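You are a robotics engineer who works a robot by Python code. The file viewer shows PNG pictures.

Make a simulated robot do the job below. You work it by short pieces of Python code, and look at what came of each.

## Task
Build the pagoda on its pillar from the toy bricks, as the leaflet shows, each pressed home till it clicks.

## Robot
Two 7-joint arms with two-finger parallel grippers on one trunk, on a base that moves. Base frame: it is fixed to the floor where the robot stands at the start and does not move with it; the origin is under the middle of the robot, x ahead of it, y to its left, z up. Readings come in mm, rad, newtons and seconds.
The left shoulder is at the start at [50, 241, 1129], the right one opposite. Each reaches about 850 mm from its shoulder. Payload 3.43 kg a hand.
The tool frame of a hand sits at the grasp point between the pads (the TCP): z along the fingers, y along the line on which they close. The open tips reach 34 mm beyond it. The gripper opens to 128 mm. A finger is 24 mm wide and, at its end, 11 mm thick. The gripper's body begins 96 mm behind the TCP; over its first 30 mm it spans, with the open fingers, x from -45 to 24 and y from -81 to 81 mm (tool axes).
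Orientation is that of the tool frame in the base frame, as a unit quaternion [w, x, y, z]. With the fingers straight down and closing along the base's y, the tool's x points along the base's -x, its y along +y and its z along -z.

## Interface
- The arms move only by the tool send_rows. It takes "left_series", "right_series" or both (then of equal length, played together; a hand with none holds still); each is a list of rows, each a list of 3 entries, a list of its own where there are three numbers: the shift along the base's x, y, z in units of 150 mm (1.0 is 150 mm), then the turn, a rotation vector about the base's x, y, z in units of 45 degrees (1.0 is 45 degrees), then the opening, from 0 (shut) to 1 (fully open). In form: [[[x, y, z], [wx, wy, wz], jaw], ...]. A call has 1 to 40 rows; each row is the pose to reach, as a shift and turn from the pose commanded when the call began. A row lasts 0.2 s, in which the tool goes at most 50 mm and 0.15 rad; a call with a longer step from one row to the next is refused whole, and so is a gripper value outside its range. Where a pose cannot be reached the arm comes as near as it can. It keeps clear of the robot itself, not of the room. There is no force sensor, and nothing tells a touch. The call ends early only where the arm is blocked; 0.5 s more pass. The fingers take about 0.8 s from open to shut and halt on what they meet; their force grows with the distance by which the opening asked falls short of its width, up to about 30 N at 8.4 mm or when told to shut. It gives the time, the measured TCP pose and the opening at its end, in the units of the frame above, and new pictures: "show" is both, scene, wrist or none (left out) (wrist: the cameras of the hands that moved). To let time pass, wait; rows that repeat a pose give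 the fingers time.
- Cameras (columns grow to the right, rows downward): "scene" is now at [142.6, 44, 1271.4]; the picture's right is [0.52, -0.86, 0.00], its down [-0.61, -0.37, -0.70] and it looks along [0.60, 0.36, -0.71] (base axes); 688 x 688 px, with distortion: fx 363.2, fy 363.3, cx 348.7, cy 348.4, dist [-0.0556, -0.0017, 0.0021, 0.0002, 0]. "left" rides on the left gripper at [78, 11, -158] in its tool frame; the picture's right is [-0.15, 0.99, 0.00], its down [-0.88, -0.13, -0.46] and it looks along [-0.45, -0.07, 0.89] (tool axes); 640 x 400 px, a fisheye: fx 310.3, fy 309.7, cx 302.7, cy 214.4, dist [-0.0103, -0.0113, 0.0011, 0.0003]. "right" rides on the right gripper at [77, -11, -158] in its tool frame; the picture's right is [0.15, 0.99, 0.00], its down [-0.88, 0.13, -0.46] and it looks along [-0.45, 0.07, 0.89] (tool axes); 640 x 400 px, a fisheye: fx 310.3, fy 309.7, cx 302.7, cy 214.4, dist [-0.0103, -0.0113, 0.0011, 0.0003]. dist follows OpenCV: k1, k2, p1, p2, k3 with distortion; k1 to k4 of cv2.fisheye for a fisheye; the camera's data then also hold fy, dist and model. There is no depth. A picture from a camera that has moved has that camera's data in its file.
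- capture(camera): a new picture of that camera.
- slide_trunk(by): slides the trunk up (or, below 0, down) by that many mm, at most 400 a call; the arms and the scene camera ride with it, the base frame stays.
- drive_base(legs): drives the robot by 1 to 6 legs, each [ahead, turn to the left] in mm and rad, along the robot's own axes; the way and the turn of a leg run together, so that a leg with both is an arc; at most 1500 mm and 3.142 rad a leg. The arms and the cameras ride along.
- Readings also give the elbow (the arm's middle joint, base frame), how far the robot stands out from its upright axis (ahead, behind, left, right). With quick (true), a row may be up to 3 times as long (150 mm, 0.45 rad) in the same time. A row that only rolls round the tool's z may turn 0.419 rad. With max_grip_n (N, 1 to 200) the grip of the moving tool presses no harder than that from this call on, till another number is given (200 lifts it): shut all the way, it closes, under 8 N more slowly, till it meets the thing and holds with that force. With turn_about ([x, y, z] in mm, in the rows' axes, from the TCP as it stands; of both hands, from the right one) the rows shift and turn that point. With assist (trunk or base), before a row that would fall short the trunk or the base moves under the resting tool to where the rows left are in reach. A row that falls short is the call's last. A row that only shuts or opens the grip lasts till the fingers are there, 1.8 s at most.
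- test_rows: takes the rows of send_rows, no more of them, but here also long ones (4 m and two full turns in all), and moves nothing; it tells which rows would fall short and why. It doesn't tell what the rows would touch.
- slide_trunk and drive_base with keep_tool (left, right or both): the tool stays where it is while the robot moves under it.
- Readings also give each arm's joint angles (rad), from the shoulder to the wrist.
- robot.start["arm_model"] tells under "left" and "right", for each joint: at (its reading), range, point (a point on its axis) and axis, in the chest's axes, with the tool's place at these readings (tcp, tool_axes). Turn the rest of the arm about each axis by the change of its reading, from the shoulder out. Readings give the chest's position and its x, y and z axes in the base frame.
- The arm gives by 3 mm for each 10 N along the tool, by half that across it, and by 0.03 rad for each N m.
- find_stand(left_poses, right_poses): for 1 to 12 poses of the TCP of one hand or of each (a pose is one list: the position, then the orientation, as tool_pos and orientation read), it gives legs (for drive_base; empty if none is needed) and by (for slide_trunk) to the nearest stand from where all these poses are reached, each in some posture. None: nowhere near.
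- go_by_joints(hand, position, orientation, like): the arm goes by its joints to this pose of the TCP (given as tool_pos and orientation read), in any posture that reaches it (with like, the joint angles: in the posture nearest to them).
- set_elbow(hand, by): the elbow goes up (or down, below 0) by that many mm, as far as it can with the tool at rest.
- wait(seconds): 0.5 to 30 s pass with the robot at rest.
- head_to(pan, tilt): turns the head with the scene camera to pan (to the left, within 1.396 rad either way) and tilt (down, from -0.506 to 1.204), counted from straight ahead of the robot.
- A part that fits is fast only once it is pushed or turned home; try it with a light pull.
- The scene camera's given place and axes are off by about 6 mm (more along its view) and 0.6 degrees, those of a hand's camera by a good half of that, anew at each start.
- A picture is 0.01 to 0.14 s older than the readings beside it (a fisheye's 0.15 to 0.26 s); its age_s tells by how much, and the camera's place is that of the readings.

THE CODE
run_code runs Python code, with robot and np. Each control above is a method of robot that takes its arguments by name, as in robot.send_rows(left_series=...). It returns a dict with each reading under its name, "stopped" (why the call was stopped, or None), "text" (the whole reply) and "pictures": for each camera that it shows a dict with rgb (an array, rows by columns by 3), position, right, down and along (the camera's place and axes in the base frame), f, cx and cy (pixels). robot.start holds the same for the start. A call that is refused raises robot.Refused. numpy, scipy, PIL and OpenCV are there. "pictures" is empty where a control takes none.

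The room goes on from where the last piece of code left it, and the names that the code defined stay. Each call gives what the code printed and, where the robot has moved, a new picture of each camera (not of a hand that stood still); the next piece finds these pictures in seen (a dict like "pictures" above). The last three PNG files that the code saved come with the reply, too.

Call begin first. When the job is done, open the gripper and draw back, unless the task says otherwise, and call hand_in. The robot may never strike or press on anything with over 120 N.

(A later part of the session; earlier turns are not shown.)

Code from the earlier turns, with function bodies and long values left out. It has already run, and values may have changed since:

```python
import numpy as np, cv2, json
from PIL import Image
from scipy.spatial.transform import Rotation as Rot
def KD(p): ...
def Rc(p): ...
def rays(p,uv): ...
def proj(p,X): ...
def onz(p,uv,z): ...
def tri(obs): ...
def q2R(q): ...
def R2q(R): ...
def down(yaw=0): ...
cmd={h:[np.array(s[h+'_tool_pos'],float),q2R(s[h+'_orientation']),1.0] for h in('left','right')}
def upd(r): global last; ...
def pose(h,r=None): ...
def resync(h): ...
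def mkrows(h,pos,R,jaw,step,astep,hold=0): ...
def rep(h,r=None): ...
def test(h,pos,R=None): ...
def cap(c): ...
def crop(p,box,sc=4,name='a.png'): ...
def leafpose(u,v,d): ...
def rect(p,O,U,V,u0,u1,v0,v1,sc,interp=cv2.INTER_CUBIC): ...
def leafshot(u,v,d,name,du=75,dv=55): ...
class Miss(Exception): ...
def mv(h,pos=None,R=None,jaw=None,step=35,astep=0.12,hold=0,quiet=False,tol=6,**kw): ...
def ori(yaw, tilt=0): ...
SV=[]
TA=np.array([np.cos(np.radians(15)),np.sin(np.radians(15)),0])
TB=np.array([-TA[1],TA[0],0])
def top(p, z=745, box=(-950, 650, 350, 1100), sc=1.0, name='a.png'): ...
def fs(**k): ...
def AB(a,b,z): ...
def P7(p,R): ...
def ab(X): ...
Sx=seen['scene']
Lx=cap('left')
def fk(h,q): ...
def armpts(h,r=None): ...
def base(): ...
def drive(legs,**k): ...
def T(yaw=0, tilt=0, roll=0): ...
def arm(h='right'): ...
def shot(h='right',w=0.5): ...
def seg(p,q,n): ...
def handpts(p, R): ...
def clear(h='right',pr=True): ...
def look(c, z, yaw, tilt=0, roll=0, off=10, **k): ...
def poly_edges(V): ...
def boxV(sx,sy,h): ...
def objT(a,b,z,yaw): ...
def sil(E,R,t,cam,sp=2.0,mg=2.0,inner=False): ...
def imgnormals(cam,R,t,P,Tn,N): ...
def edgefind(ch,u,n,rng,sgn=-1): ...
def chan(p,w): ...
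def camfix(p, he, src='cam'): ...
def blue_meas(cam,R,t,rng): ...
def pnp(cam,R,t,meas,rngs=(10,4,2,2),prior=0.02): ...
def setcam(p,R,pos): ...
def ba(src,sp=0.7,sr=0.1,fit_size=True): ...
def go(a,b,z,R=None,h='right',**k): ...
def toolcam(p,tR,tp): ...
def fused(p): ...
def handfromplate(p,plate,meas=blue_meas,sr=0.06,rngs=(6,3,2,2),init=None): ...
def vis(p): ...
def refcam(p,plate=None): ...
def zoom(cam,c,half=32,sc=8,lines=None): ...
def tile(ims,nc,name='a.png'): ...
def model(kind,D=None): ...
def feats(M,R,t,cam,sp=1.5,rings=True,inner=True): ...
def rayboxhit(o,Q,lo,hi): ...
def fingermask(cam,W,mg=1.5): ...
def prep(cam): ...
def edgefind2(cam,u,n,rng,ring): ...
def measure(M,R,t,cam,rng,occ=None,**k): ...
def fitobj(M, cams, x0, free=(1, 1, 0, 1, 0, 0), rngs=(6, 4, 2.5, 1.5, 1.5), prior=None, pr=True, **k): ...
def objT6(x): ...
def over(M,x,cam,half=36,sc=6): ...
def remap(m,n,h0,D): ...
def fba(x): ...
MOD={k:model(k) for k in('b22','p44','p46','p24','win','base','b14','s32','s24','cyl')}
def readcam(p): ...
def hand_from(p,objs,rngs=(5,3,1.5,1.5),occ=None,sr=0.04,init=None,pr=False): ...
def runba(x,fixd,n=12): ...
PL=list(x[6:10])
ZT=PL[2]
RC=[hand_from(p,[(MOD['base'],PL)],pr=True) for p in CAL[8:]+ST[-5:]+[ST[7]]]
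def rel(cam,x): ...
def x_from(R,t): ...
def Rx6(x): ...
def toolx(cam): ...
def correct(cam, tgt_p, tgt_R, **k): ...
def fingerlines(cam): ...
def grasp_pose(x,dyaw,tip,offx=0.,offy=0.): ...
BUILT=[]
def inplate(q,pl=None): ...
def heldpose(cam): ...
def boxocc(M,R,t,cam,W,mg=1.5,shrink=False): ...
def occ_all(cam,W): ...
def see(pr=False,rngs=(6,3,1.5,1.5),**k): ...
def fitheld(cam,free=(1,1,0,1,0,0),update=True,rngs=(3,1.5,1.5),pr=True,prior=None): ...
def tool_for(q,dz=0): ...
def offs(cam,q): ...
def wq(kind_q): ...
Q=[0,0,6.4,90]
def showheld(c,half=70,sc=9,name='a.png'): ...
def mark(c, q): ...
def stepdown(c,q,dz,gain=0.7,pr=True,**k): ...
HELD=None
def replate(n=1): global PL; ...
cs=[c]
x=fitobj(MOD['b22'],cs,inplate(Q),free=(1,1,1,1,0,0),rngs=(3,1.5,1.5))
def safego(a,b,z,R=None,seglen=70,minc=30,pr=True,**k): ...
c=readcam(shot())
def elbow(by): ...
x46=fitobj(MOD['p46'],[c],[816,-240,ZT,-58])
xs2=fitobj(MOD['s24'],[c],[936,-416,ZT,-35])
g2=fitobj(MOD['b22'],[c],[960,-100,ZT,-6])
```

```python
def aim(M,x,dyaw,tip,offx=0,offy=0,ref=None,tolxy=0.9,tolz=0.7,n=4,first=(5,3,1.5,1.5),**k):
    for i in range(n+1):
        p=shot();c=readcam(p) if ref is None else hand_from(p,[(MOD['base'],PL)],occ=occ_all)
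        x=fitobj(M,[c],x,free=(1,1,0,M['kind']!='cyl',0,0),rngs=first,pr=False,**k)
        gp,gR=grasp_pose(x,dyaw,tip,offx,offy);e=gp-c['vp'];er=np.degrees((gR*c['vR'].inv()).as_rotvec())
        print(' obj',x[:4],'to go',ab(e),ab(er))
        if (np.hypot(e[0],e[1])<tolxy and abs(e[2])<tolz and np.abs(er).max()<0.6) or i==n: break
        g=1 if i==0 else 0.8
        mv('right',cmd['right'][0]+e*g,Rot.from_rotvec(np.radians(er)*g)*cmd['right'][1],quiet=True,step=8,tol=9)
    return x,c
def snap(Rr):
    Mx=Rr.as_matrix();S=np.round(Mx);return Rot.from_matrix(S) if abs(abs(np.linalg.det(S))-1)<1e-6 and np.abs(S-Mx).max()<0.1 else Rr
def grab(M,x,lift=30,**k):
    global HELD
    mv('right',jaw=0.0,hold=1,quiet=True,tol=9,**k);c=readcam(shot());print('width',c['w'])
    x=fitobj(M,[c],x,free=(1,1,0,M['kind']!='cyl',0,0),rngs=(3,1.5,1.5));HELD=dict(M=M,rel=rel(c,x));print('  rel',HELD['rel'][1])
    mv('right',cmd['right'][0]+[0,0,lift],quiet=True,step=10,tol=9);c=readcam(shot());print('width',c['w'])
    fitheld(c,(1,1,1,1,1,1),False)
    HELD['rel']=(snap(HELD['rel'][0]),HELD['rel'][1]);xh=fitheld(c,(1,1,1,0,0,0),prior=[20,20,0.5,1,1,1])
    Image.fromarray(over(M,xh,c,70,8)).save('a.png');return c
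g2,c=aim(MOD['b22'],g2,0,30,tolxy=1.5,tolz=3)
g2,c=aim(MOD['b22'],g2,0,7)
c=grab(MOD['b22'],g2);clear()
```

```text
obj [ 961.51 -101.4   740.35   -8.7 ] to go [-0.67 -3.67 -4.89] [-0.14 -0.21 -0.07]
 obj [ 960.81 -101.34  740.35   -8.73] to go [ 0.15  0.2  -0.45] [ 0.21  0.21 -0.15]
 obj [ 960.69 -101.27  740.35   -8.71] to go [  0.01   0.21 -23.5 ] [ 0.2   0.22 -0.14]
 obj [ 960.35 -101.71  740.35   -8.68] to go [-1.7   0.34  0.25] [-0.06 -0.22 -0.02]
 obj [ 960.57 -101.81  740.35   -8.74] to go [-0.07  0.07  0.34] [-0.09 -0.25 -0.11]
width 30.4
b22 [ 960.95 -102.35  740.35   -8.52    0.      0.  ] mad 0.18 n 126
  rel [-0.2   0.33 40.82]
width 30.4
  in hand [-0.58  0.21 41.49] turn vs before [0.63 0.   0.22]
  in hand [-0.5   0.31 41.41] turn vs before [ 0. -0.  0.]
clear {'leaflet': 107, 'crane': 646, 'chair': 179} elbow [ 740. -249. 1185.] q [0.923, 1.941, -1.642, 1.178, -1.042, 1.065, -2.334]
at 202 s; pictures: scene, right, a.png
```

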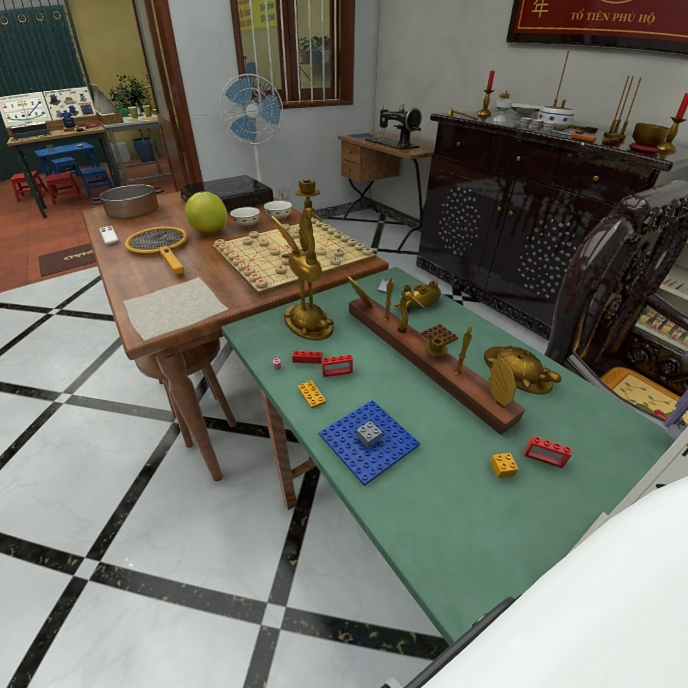

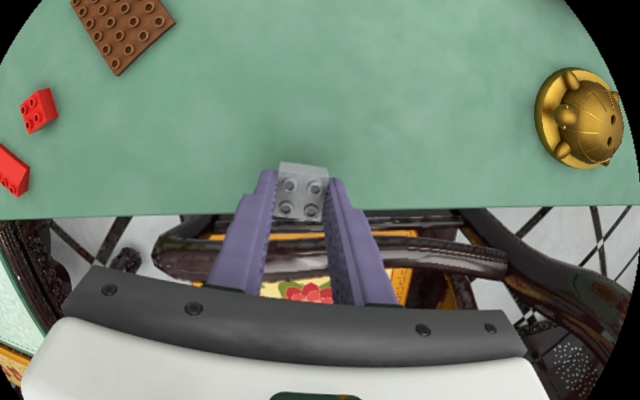

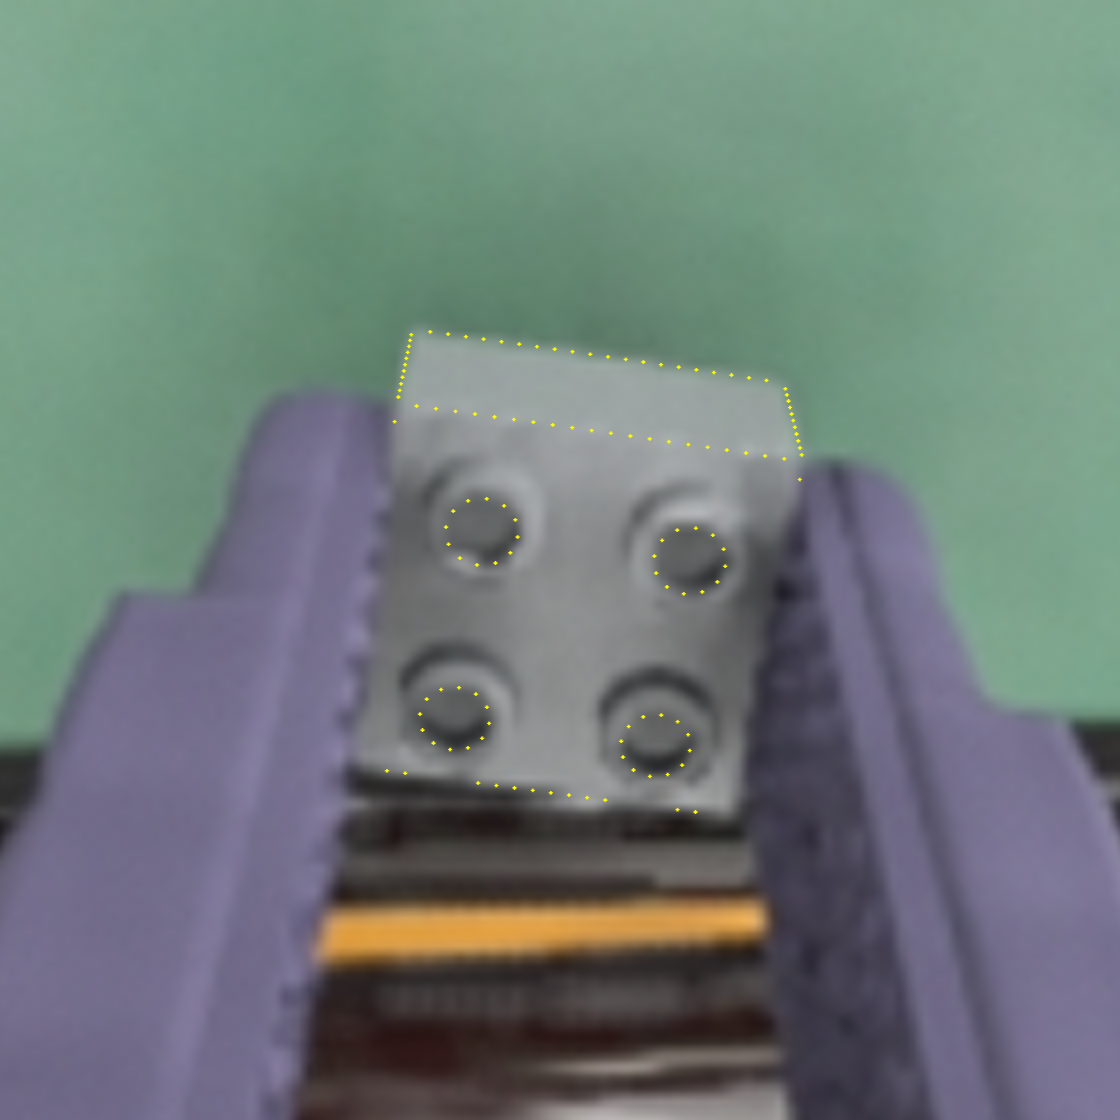

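```python
safego(930,-80,960,T(0),seglen=60)
safego(760,70,960,T(3.8),seglen=60)
safego(560,200,900,T(3.8),seglen=60)
Q=[0,0,6.4+19.2,0]
def hover(Q,dz=7,high=30):
    tp,tR=tool_for(Q,high);a_,b_,z_=ab(tp);safego(a_,b_,z_,tR,pr=False)
    c=replate();print('plate',np.round(PL,2),'mad %.2f'%c['mad'],c['n']);fitheld(c,(1,1,1,0,0,0),prior=[20,20,0.3,1,1,1])
    print(offs(c,Q));correct(c,*tool_for(Q,dz+4),quiet=True,step=10,tol=9);c=see();print(offs(c,Q))
    mark(c,Q)
    for i in range(4):
        o=offs(c,Q);Rp=Rx6(PL)[0];g=0.8
        mv('right',cmd['right'][0]-Rp.apply([o[0]*g,o[1]*g,o[2]-dz]),Rot.from_rotvec(-np.radians(Rp.apply(o[3:]))*g)*cmd['right'][1],quiet=True,step=4,tol=9)
        c=see();o=offs(c,Q);print(o)
        if np.hypot(o[0],o[1])<0.6 and np.abs(o[3:]).max()<0.35 and abs(o[2]-dz)<1: break
    mark(c,Q);clear();return c
c=hover(Q);showheld(c)
```

```text
at [931. -78. 959.] worst {'leaflet': 120, 'crane': 604, 'chair': 175} clear {'leaflet': 144, 'crane': 604, 'chair': 175} elbow [ 715. -282. 1235.] q [0.853, 2.136, -1.197, 1.346, -1.154, 1.414, -2.335]
at [762.  73. 959.] worst {'leaflet': 119, 'crane': 386, 'chair': 170} clear {'leaflet': 119, 'crane': 386, 'chair': 244} elbow [ 736. -225. 1218.] q [0.665, 1.946, -0.73, 1.813, -1.293, 1.477, -1.658]
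clear {'leaflet': 4, 'crane': 248, 'chair': 332} elbow [ 730.  -79. 1059.] q [0.785, 1.216, -0.569, 1.915, -1.728, 1.88, -1.098]
Traceback (most recent call last):
  File "code43", line 4, in <module>
    safego(560,200,900,T(3.8),seglen=60)
    ~~~~~~^^^^^^^^^^^^^^^^^^^^^^^^^^^^^^
  File "code40", line 8, in safego
    if min(cl.values())<minc: clear();raise Miss('too near')
                                      ^^^^^^^^^^^^^^^^^^^^^^
Miss: too near
at 211 s; pictures: scene, right
```

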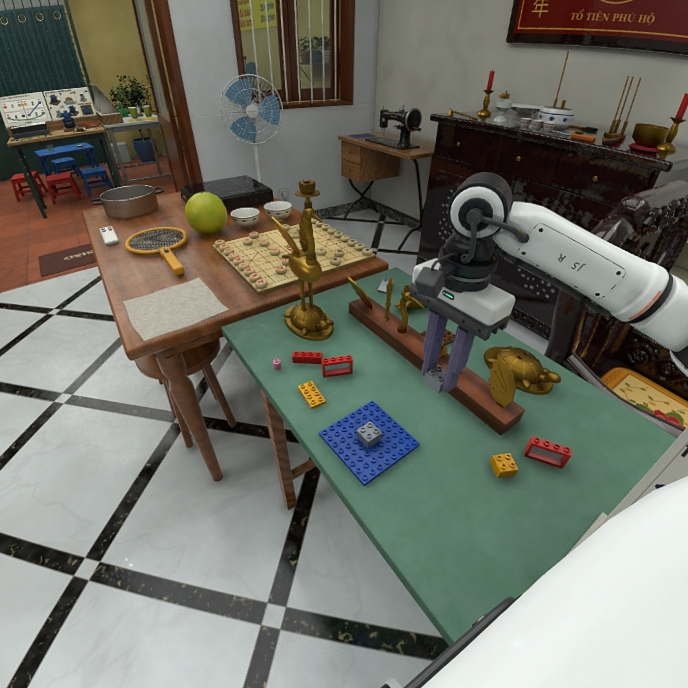

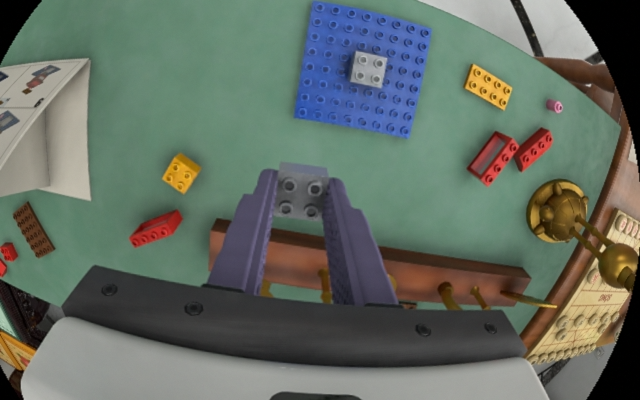

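```python
elbow(130)
upd(robot.slide_trunk(by=60));cmd['right'][0]=cmd['right'][0]+[0,0,60];rep('right');clear()
c=readcam(shot())
Image.fromarray(np.hstack([rect(cc,[0,0,741],-TB,TA,50,200,500,780,3) for cc in (RC[0],c)])).save('a.png')
def safego(a,b,z,R=None,seglen=40,minc=45,pr=True,emin=1170,**k):
    p0,R0=cmd['right'][0].copy(),cmd['right'][1];R=R0 if R is None else R;p1=AB(a,b,z);w=(R*R0.inv()).as_rotvec()
    n=max(1,int(np.ceil(np.linalg.norm(p1-p0)/seglen)),int(np.ceil(np.linalg.norm(w)/0.35)));worst={}
    for i in range(1,n+1):
        mv('right',p0+(p1-p0)*i/n,Rot.from_rotvec(w*i/n)*R0,quiet=True,tol=9,**k);cl=clear(pr=False)
        for kk,v in cl.items(): worst[kk]=min(worst.get(kk,999),v)
        ez=armpts('right')[0][3][2]
        if ez<emin and cl['leaflet']<110:
            upd(robot.set_elbow(hand='right',by=float(emin+50-ez)));cl=clear(pr=False)
        if min(cl.values())<minc: clear();raise Miss('too near')
    if pr: print('at',ab(pose('right')[0]).round(),'worst',worst,end=' ');clear()
```

```text
tool moved [-1.4  1.4  0.4] clear {'leaflet': 108, 'crane': 246, 'chair': 344} elbow [ 737.  -88. 1186.] q [2.286, 1.283, -2.347, 1.911, -1.417, 1.429, -1.101]
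right t=215.0 pos [534.9 328.2 971.5] err [ 0.38  4.84 -0.5 ] roterr(deg) [-0.04  0.23 -0.04] w 30.4 stop None
clear {'leaflet': 168, 'crane': 240, 'chair': 362} elbow [ 737.  -89. 1249.] q [2.307, 1.279, -2.374, 1.915, -1.414, 1.421, -1.101]
at 216 s; pictures: scene, right, left, a.png
```

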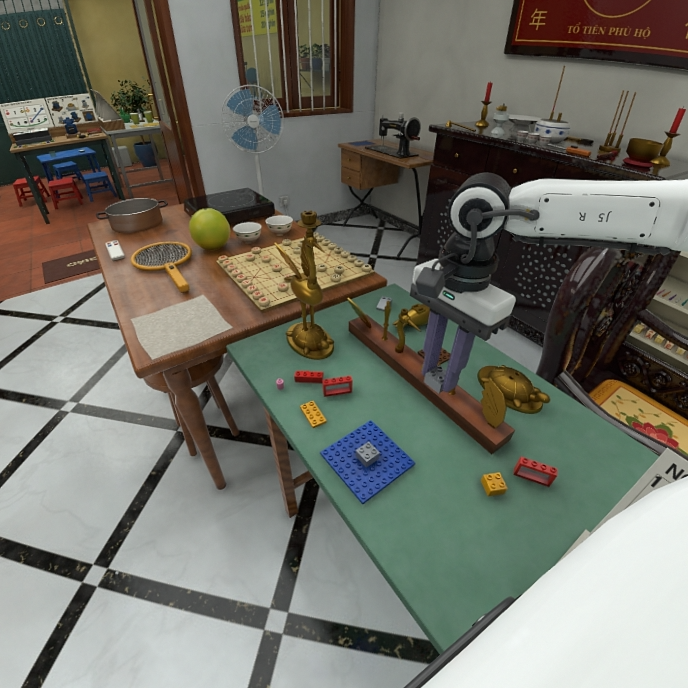

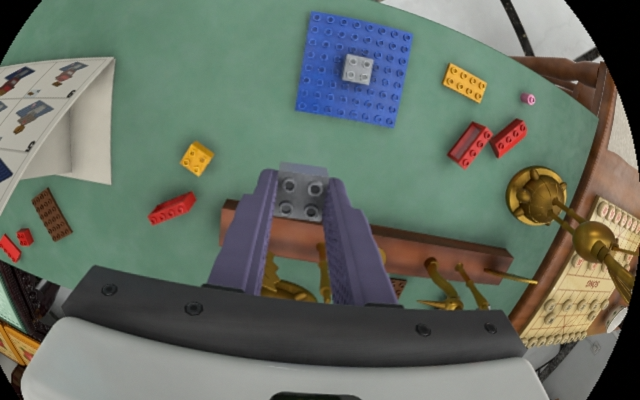

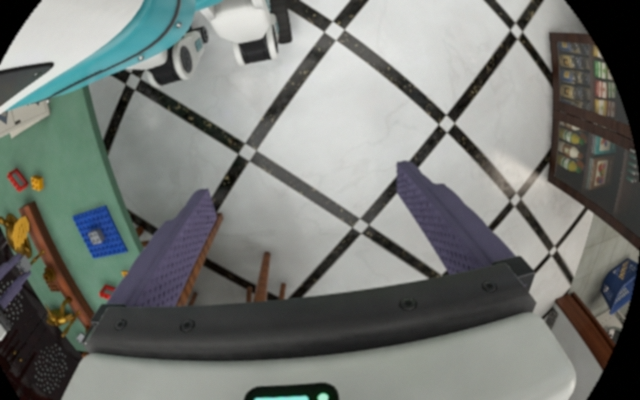

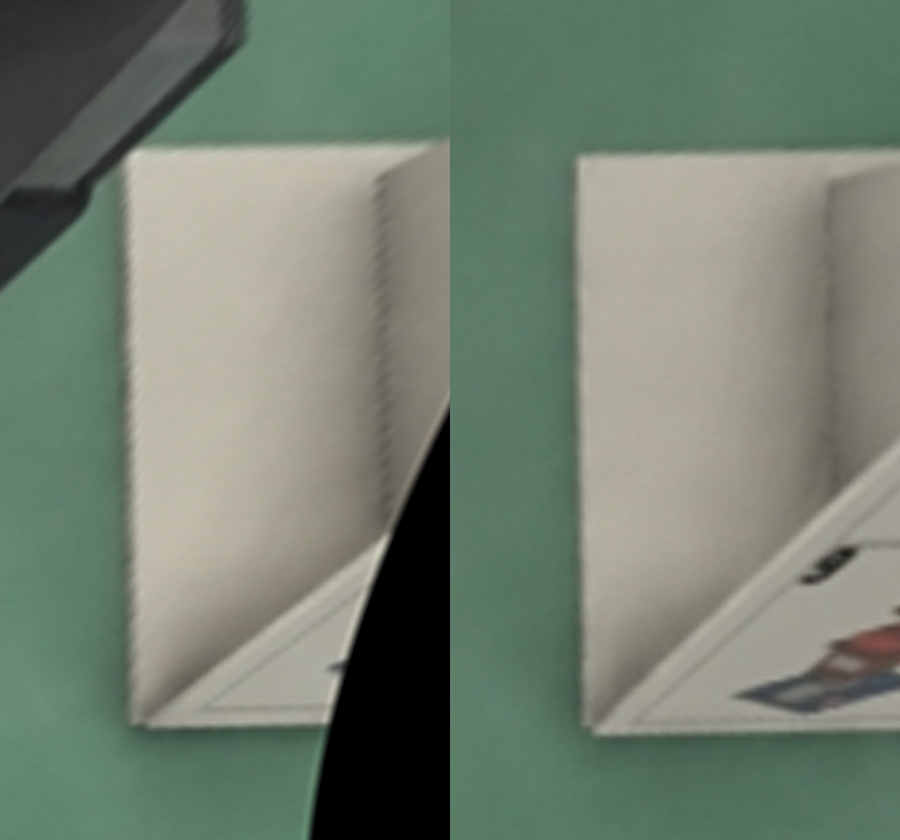

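```python
def sync(c): cmd['right'][0]=c['vp'].copy();cmd['right'][1]=c['vR']
sync(c)
def hover(Q,dz=7,high=30):
    tp,tR=tool_for(Q,high);a_,b_,z_=ab(tp);safego(a_,b_,z_,tR,pr=False)
    c=replate();sync(c);print('plate',np.round(PL,2),'mad %.2f'%c['mad'],c['n']);fitheld(c,(1,1,1,0,0,0),prior=[20,20,0.3,1,1,1])
    print(offs(c,Q));correct(c,*tool_for(Q,dz+4),quiet=True,step=10,tol=9);c=see();print(offs(c,Q))
    for i in range(4):
        o=offs(c,Q);Rp=Rx6(PL)[0];g=0.8
        mv('right',cmd['right'][0]-Rp.apply([o[0]*g,o[1]*g,o[2]-dz]),Rot.from_rotvec(-np.radians(Rp.apply(o[3:]))*g)*cmd['right'][1],quiet=True,step=4,tol=9)
        c=see();o=offs(c,Q);print(o)
        if np.hypot(o[0],o[1])<0.6 and np.abs(o[3:]).max()<0.35 and abs(o[2]-dz)<1: break
    mark(c,Q);clear();return c
safego(540,215,900,T(3.8))
c=hover(Q)
for dz in (5.5,3.5,1.5,-0.5): c=stepdown(c,Q,dz,gain=0.7 if dz>3 else 0)
showheld(c)
```

```text
at [540. 216. 900.] worst {'leaflet': 162, 'crane': 213, 'chair': 340} clear {'leaflet': 165, 'crane': 213, 'chair': 340} elbow [ 707.  -12. 1233.] q [1.904, 1.058, -2.178, 1.827, -1.489, 1.232, -0.937]
base [508.45 224.59 740.35   3.81   0.     0.  ] mad 0.10 n 548
plate [508.45 224.59 740.35   3.81] mad 0.10 545
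  in hand [-0.52  0.27 41.44] turn vs before [ 0.  0. -0.]
[ 0.33 -0.03 29.12  0.14 -0.2  -0.12]
right t=223.8 pos [432.3 351.1 810.9] err [-1.12  2.97 11.71] roterr(deg) [ 0.28 -0.2   0.57] w 30.4 stop None
clock: 223.8
left_tool_pos: [-38.8, 41.4, 1139.2]
left_orientation: [0.001, 0.792, -0.611, 0.001]
left_width: 127.9
left_joint angles: [-0.227, 2.204, 0.827, 2.295, 2.372, -1.511, 1.038]
left_elbow: [-242.6, -182.3, 1376.3]
right_tool_pos: [432.3, 351.1, 810.9]
right_orientation: [-0.003, 0.816, -0.578, 0.0]
right_width: 30.4
right_joint angles: [1.662, 0.899, -2.176, 1.712, -1.593, 1.037, -2.419]
right_elbow: [644.8, 206.1, 1199.5]
right joints allow a turn about the tool's z of: [5.411, -0.524]
trunk travel left (down, up): [-361.0, 40.0]
robot x, y, heading: [250.7, -160.3, 1.828]
stands out: [498.0, 280.0, 552.0, 546.0]
chest position: [253.5, -163.0, 1192.9]
chest axes: [[-0.2529, 0.9675, 0.0018], [-0.9675, -0.2529, -0.0008], [-0.0004, -0.0019, 1.0]]
head pan, tilt: [-0.6, 0.698]
Traceback (most recent call last):
  File "code45", line 15, in <module>
    c=hover(Q)
  File "code45", line 7, in hover
    print(offs(c,Q));correct(c,*tool_for(Q,dz+4),quiet=True,step=10,tol=9);c=see();print(offs(c,Q))
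                     ~~~~~~~^^^^^^^^^^^^^^^^^^^^^^^^^^^^^^^^^^^^^^^^^^^^^^
  File "code34", line 10, in correct
    dR=tgt_R*cam['vR'].inv();return mv('right',cmd['right'][0]+(tgt_p-cam['vp']),dR*cmd['right'][1],**k)
                                    ~~^^^^^^^^^^^^^^^^^^^^^^^^^^^^^^^^^^^^^^^^^^^^^^^^^^^^^^^^^^^^^^^^^^
  File "code10", line 21, in mv
    print(r['text']); resync(h); raise Miss()
                                 ^^^^^^^^^^^^
Miss
at 224 s; pictures: scene, right
```

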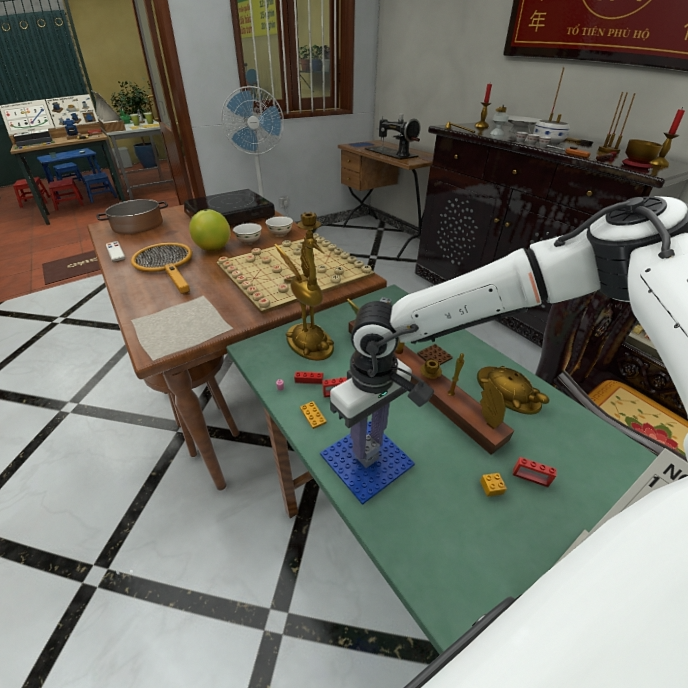

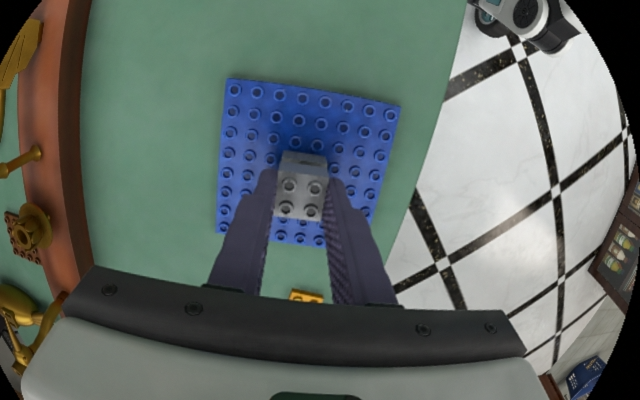

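```python
Q=[0,0,6.4+19.2,90]
c=see(True);print(offs(c,Q));fitheld(c,(1,1,1,1,1,1),False);showheld(c)
mv('right',cmd['right'][0]+[0,0,10],step=5,tol=20)
c=see(True);print(offs(c,Q));fitheld(c,(1,1,1,1,1,1),False);showheld(c,name='b.png')
```

```text
hand fit: rot [-0.01  0.   -0.08] shift [-0.05 -0.86 -0.6 ] mad 0.11 555
[ 0.4   1.64  3.33  0.16 -0.26  0.4 ]
  in hand [-0.21  0.31 40.69] turn vs before [-0.16  0.21 -0.31]
right t=224.9 pos [432.1 351.3 811. ] err [-0.2  0.2 -9.9] roterr(deg) [0.07 0.09 0.  ] w 30.4 stop None
hand fit: rot [-0.    0.   -0.17] shift [ 0.03 -0.75  0.03] mad 0.11 551
[ 0.3   1.97  3.37  0.26 -0.24  0.3 ]
  in hand [-0.24  0.26 40.86] turn vs before [ 0.    0.35 -0.29]
at 225 s; pictures: scene, a.png, b.png
```

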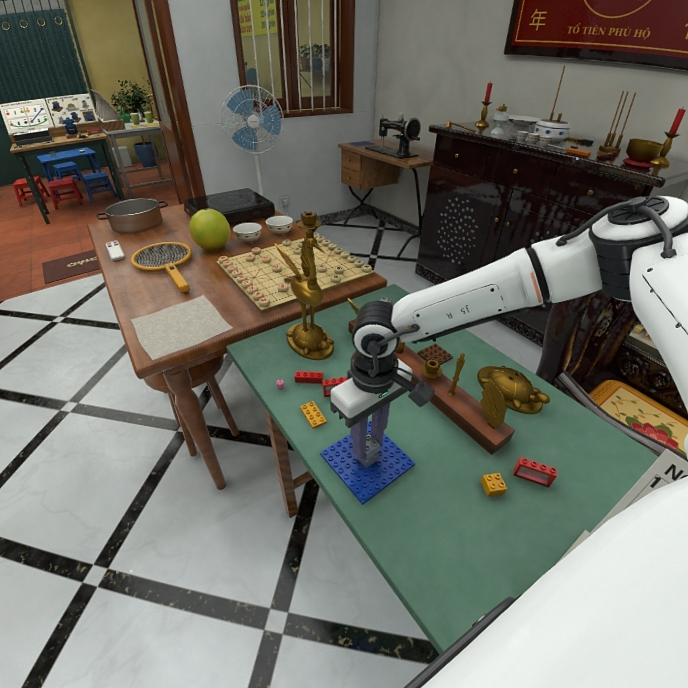

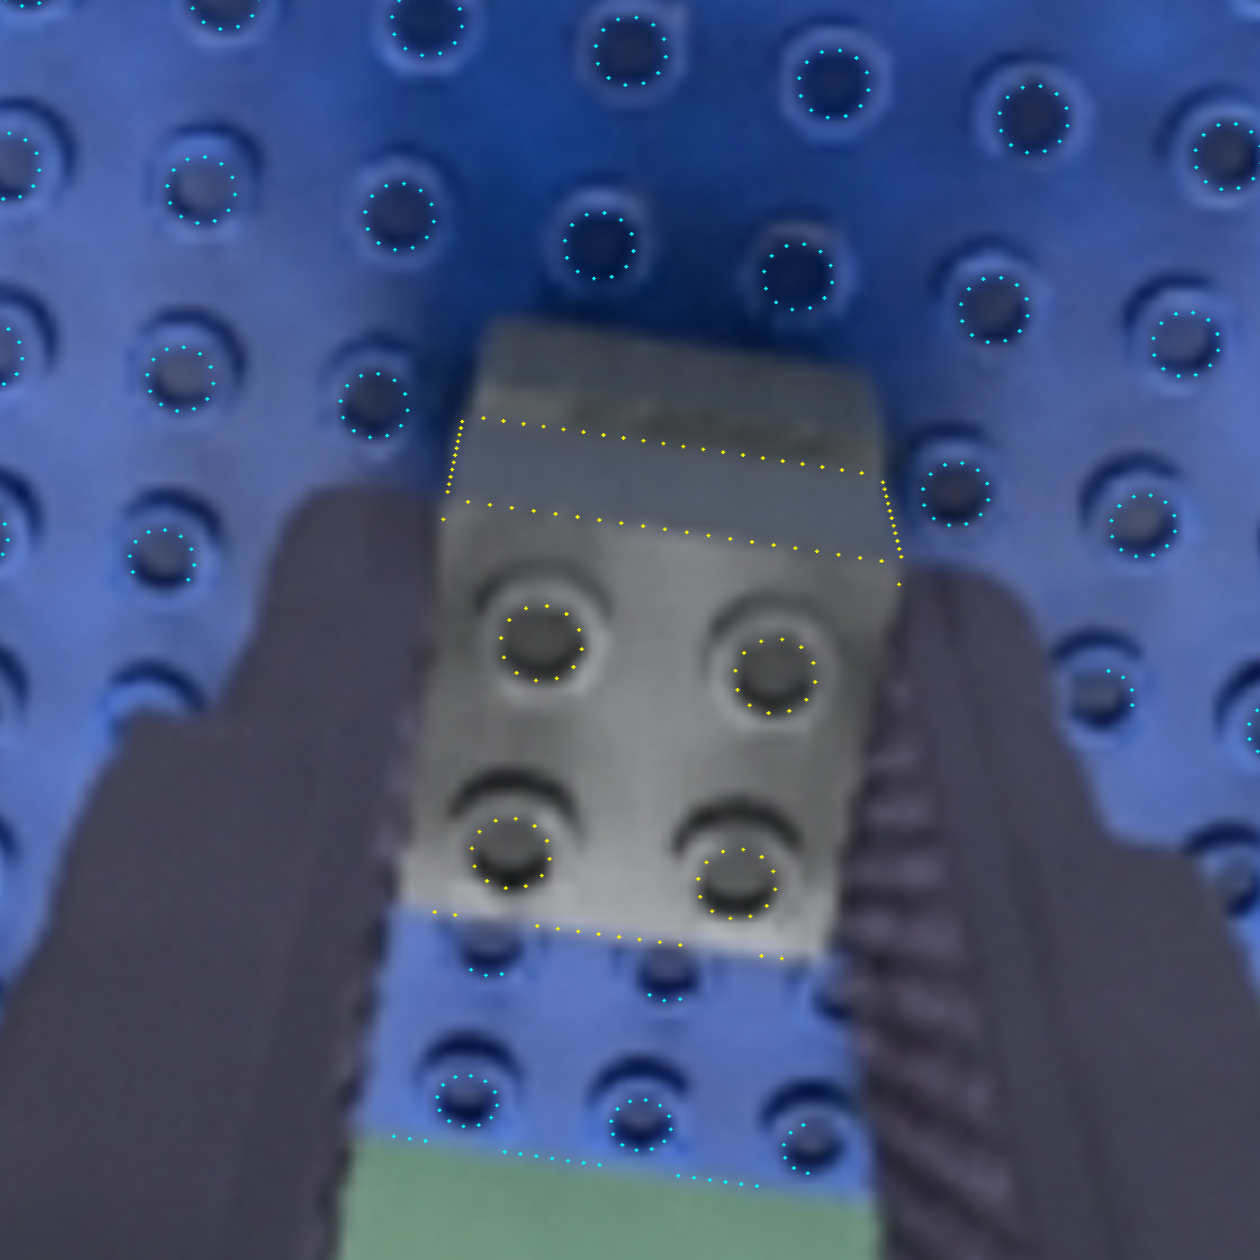

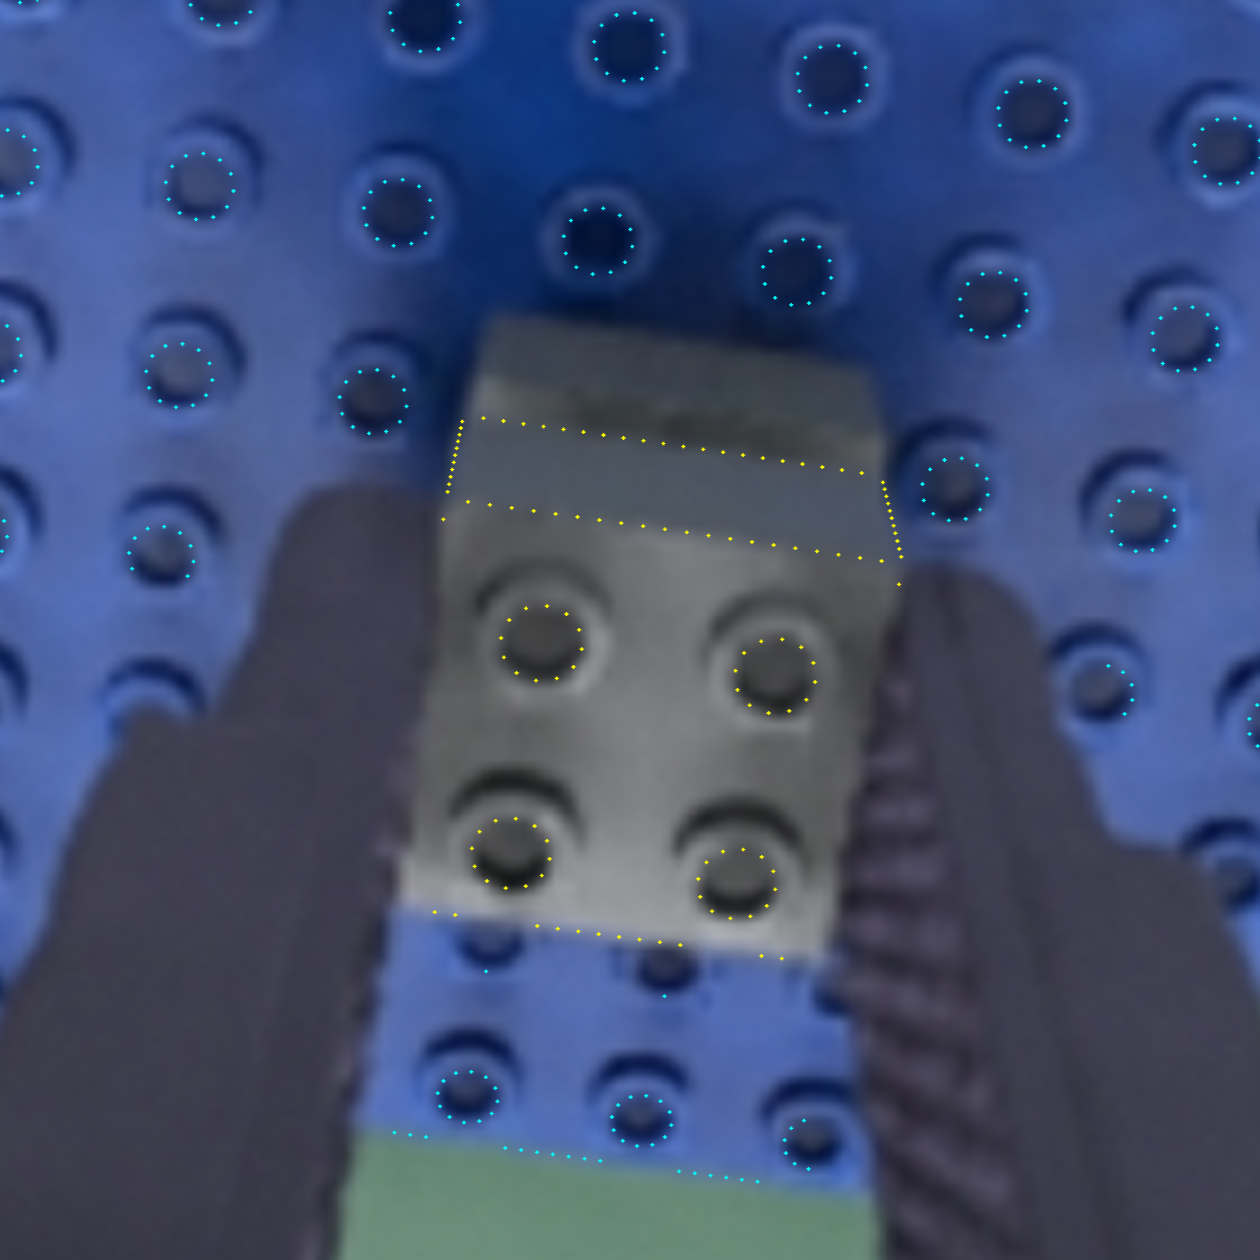

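```python
mv('right',cmd['right'][0]+[0,0,8],step=5,tol=20)
c=see();sync(c)
HELD['rel']=(HELD['rel'][0],np.array([0,0.3,40.3]));fitheld(c,(1,1,0,0,0,0))
def centre(c,Q,dz=7,n=5,tol=0.55):
    for i in range(n):
        o=offs(c,Q);Rp=Rx6(PL)[0];g=0.8
        if i and np.hypot(o[0],o[1])<tol and np.abs(o[3:]).max()<0.35 and abs(o[2]-dz)<1: break
        mv('right',cmd['right'][0]-Rp.apply([o[0]*g,o[1]*g,o[2]-dz]),Rot.from_rotvec(-np.radians(Rp.apply(o[3:]))*g)*cmd['right'][1],quiet=True,step=4,tol=9)
        c=see();print(' centre',offs(c,Q))
    mark(c,Q);return c
def hover(Q,dz=7,high=30):
    tp,tR=tool_for(Q,high);a_,b_,z_=ab(tp);safego(a_,b_,z_,tR,pr=False)
    c=replate();sync(c);print('plate',np.round(PL,2),'mad %.2f'%c['mad'],c['n']);fitheld(c,(1,1,0,0,0,0))
    print(offs(c,Q));correct(c,*tool_for(Q,dz+5),quiet=True,step=10,tol=9);c=see();print(offs(c,Q))
    c=centre(c,Q,dz);clear();return c
def enter(c,Q,tries=4):
    # lower into the lead-in; lift and retry if it stays on the stud tops
    for k in range(tries):
        c=stepdown(c,Q,5.3);c=stepdown(c,Q,3.5);o=offs(c,Q)
        c=stepdown(c,Q,2.0,gain=0.7 if o[2]>3.9 else 0.3);o=offs(c,Q)
        if o[2]<3.9: return c,True
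        c=stepdown(c,Q,1.0,gain=0.7);o=offs(c,Q)
        if o[2]<3.9: return c,True
        c=stepdown(c,Q,7,gain=0.7);c=centre(c,Q)
    return c,False
c=centre(c,Q);c,ok=enter(c,Q);print(ok)
if ok:
    for dz in (-1,-4,-7,-9,-11): c=stepdown(c,Q,dz,gain=0)
showheld(c)
```

```text
right t=226.2 pos [432.3 351.  817.4] err [  0.   -0.1 -11.5] roterr(deg) [-0.53  0.24 -0.16] w 30.4 stop None
  in hand [-0.07  0.23 40.3 ] turn vs before [-0. -0. -0.]
 centre [ 0.53 -0.4   6.95  0.14 -0.17 -0.16]
 centre [-0.28  0.23  6.05  0.2  -0.2  -0.21]
aim 5.3 offs [-0.83 -0.49  6.05  0.15 -0.16 -0.18] lag 0.8 plate-vs-reading [-0.12 -0.21 -0.51] w 30.4 mad 0.10
aim 3.5 offs [ 0.12 -0.06  4.08  0.16 -0.17 -0.18] lag 0.6 plate-vs-reading [ 0.03 -0.73  0.09] w 30.4 mad 0.11
aim 2.0 offs [ 0.11 -0.04  3.77  0.15 -0.24 -0.17] lag 1.8 plate-vs-reading [-1.22  0.27  0.27] w 30.4 mad 0.10
True
aim -1.0 offs [ 0.4   0.    3.26  0.2   0.27 -0.13] lag 4.3 plate-vs-reading [-0.58  0.18 -0.7 ] w 30.4 mad 0.13
aim -4.0 offs [ 0.06  0.    1.14  0.3  -0.09 -0.05] lag 5.1 plate-vs-reading [ 0.67 -0.28  0.33] w 30.4 mad 0.12
aim -7.0 offs [ 0.07  0.01  0.4   0.29 -0.11 -0.04] lag 7.4 plate-vs-reading [ 0.02  0.69 -0.68] w 30.4 mad 0.11
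aim -9.0 offs [ 0.06  0.02  0.37  0.29 -0.12 -0.02] lag 9.4 plate-vs-reading [ 0.01  0.75 -0.7 ] w 30.4 mad 0.11
aim -11.0 offs [ 0.07  0.01  0.38  0.29 -0.12 -0.04] lag 11.4 plate-vs-reading [-0.04  0.76 -0.71] w 30.4 mad 0.11
at 237 s; pictures: scene, right, a.png
```

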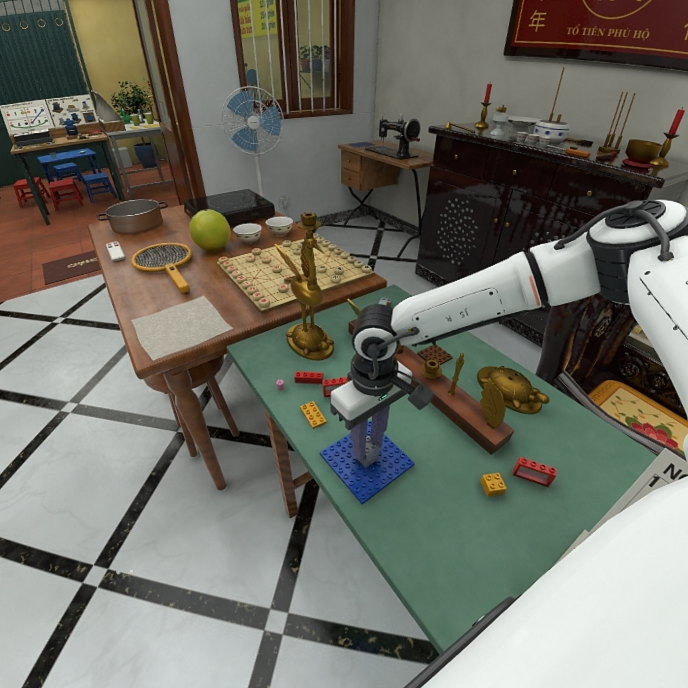

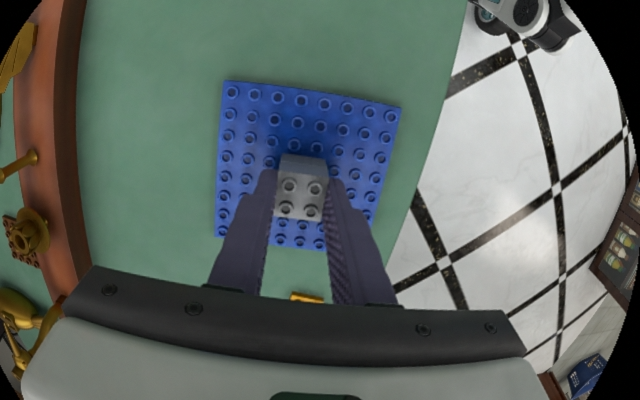

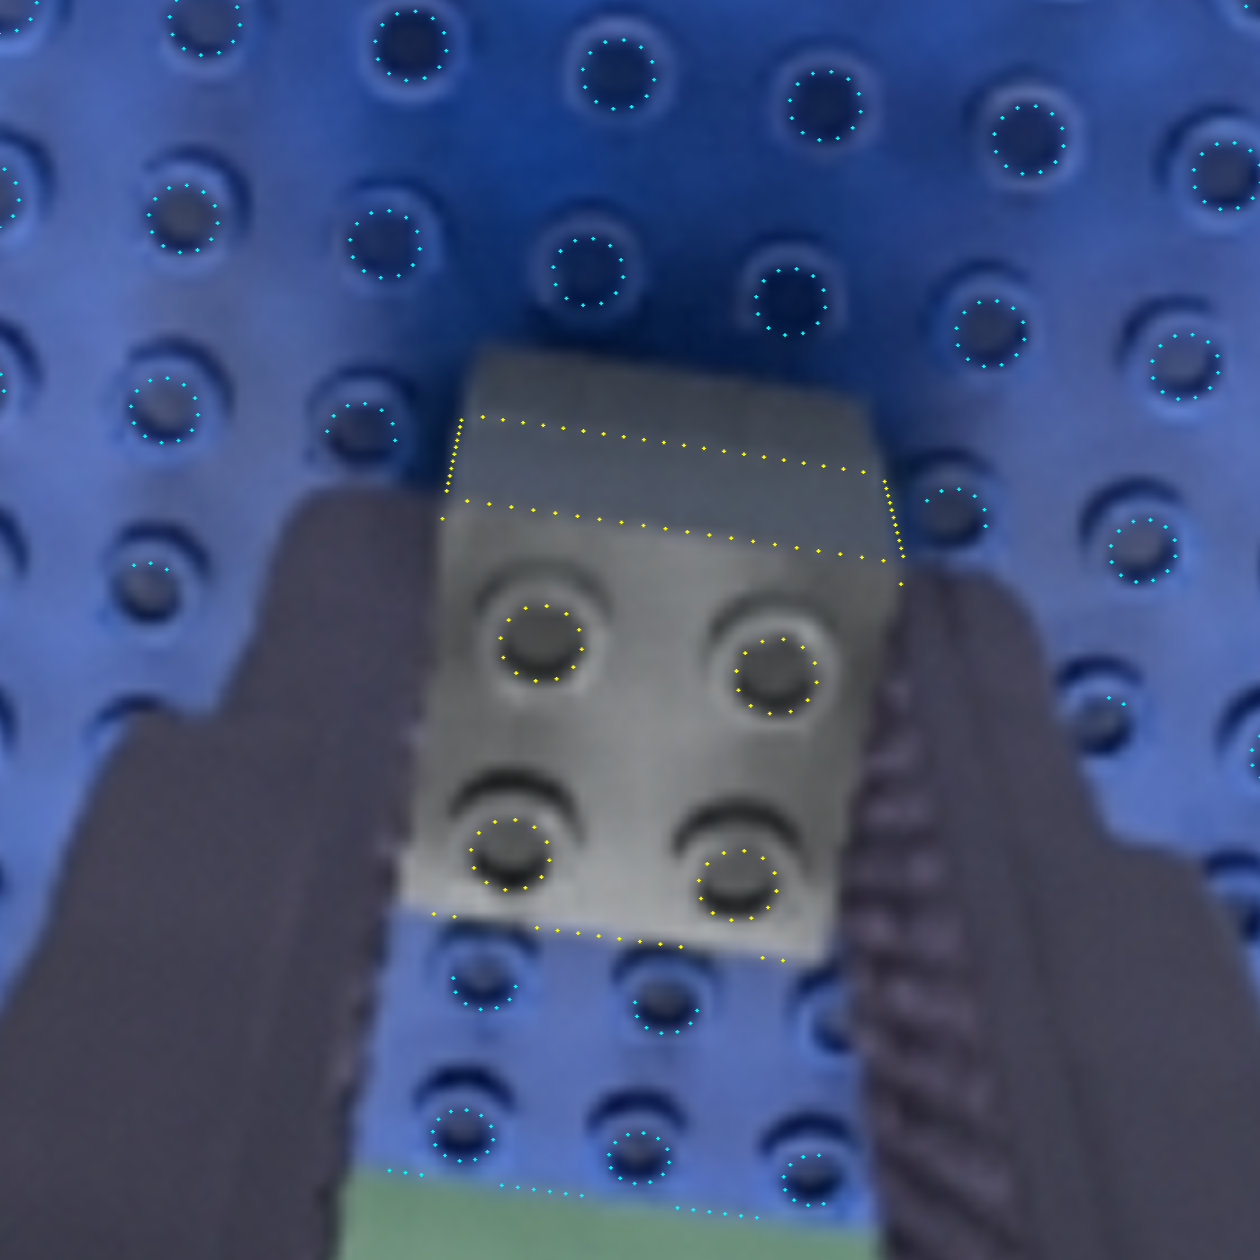

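```python
def release(c,Q,open_w,up=45):
    global HELD
    o=offs(c,Q);c=stepdown(c,Q,o[2]-0.8,gain=0)
    mv('right',jaw=open_w/128,hold=2,tol=10,quiet=True)
    BUILT.append((HELD['M'],list(Q)));HELD=None
    mv('right',cmd['right'][0]+[0,0,up],step=15,quiet=True,tol=10);c=replate();sync(c);return c
c=release(c,Q,46);cs=[c]
safego(490,215,880,T(45,25));cs.append(see(True))
x=fitobj(MOD['b22'],cs,inplate(Q),free=(1,1,1,1,0,0),rngs=(3,1.5,1.5));print(x-inplate(Q))
safego(560,270,1000,T(90,45));K1=readcam(shot())
SC=dict(cap('scene'))
cr=AB(590,570,930)
tile([zoom(Sx,cr,100,4),zoom(SC,cr,100,4),zoom(SV[0],cr,100,4),zoom(Lx,cr,100,4)],2,'a.png');crop(K1,(0,0,640,330),2,'b.png')
for k in (Sx,SC,SV[0],Lx): print(proj(k,cr).astype(int)-100)
```

```text
aim -0.4 offs [ 0.15  0.01  0.39  0.3   0.03 -0.03] lag 0.8 plate-vs-reading [ 0.28  0.17 -0.13] w 30.4 mad 0.11
base [507.71 225.39 740.35   3.88   0.     0.  ] mad 0.11 n 631
at [490. 216. 879.] worst {'leaflet': 161, 'crane': 288, 'chair': 338} clear {'leaflet': 171, 'crane': 316, 'chair': 346} elbow [ 673.   36. 1217.] q [1.728, 0.878, -2.119, 2.121, -2.11, 1.368, -0.997]
hand fit: rot [ 0.01  0.   -0.08] shift [-0.43 -0.67  0.59] mad 0.11 916
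b22 [507.69 225.46 765.81  94.08   0.     0.  ] mad 0.15 n 335
[-0.02  0.07 -0.14  0.2   0.    0.  ]
at [ 558.  272. 1001.] worst {'leaflet': 138, 'crane': 301, 'chair': 338} clear {'leaflet': 138, 'crane': 301, 'chair': 363} elbow [ 751. -125. 1206.] q [2.016, 1.466, -2.138, 2.243, -2.258, 0.93, -2.128]
[[-18 207]]
[[207 183]]
[[323 122]]
[[444   2]]
at 248 s; pictures: scene, right, a.png, b.png
```

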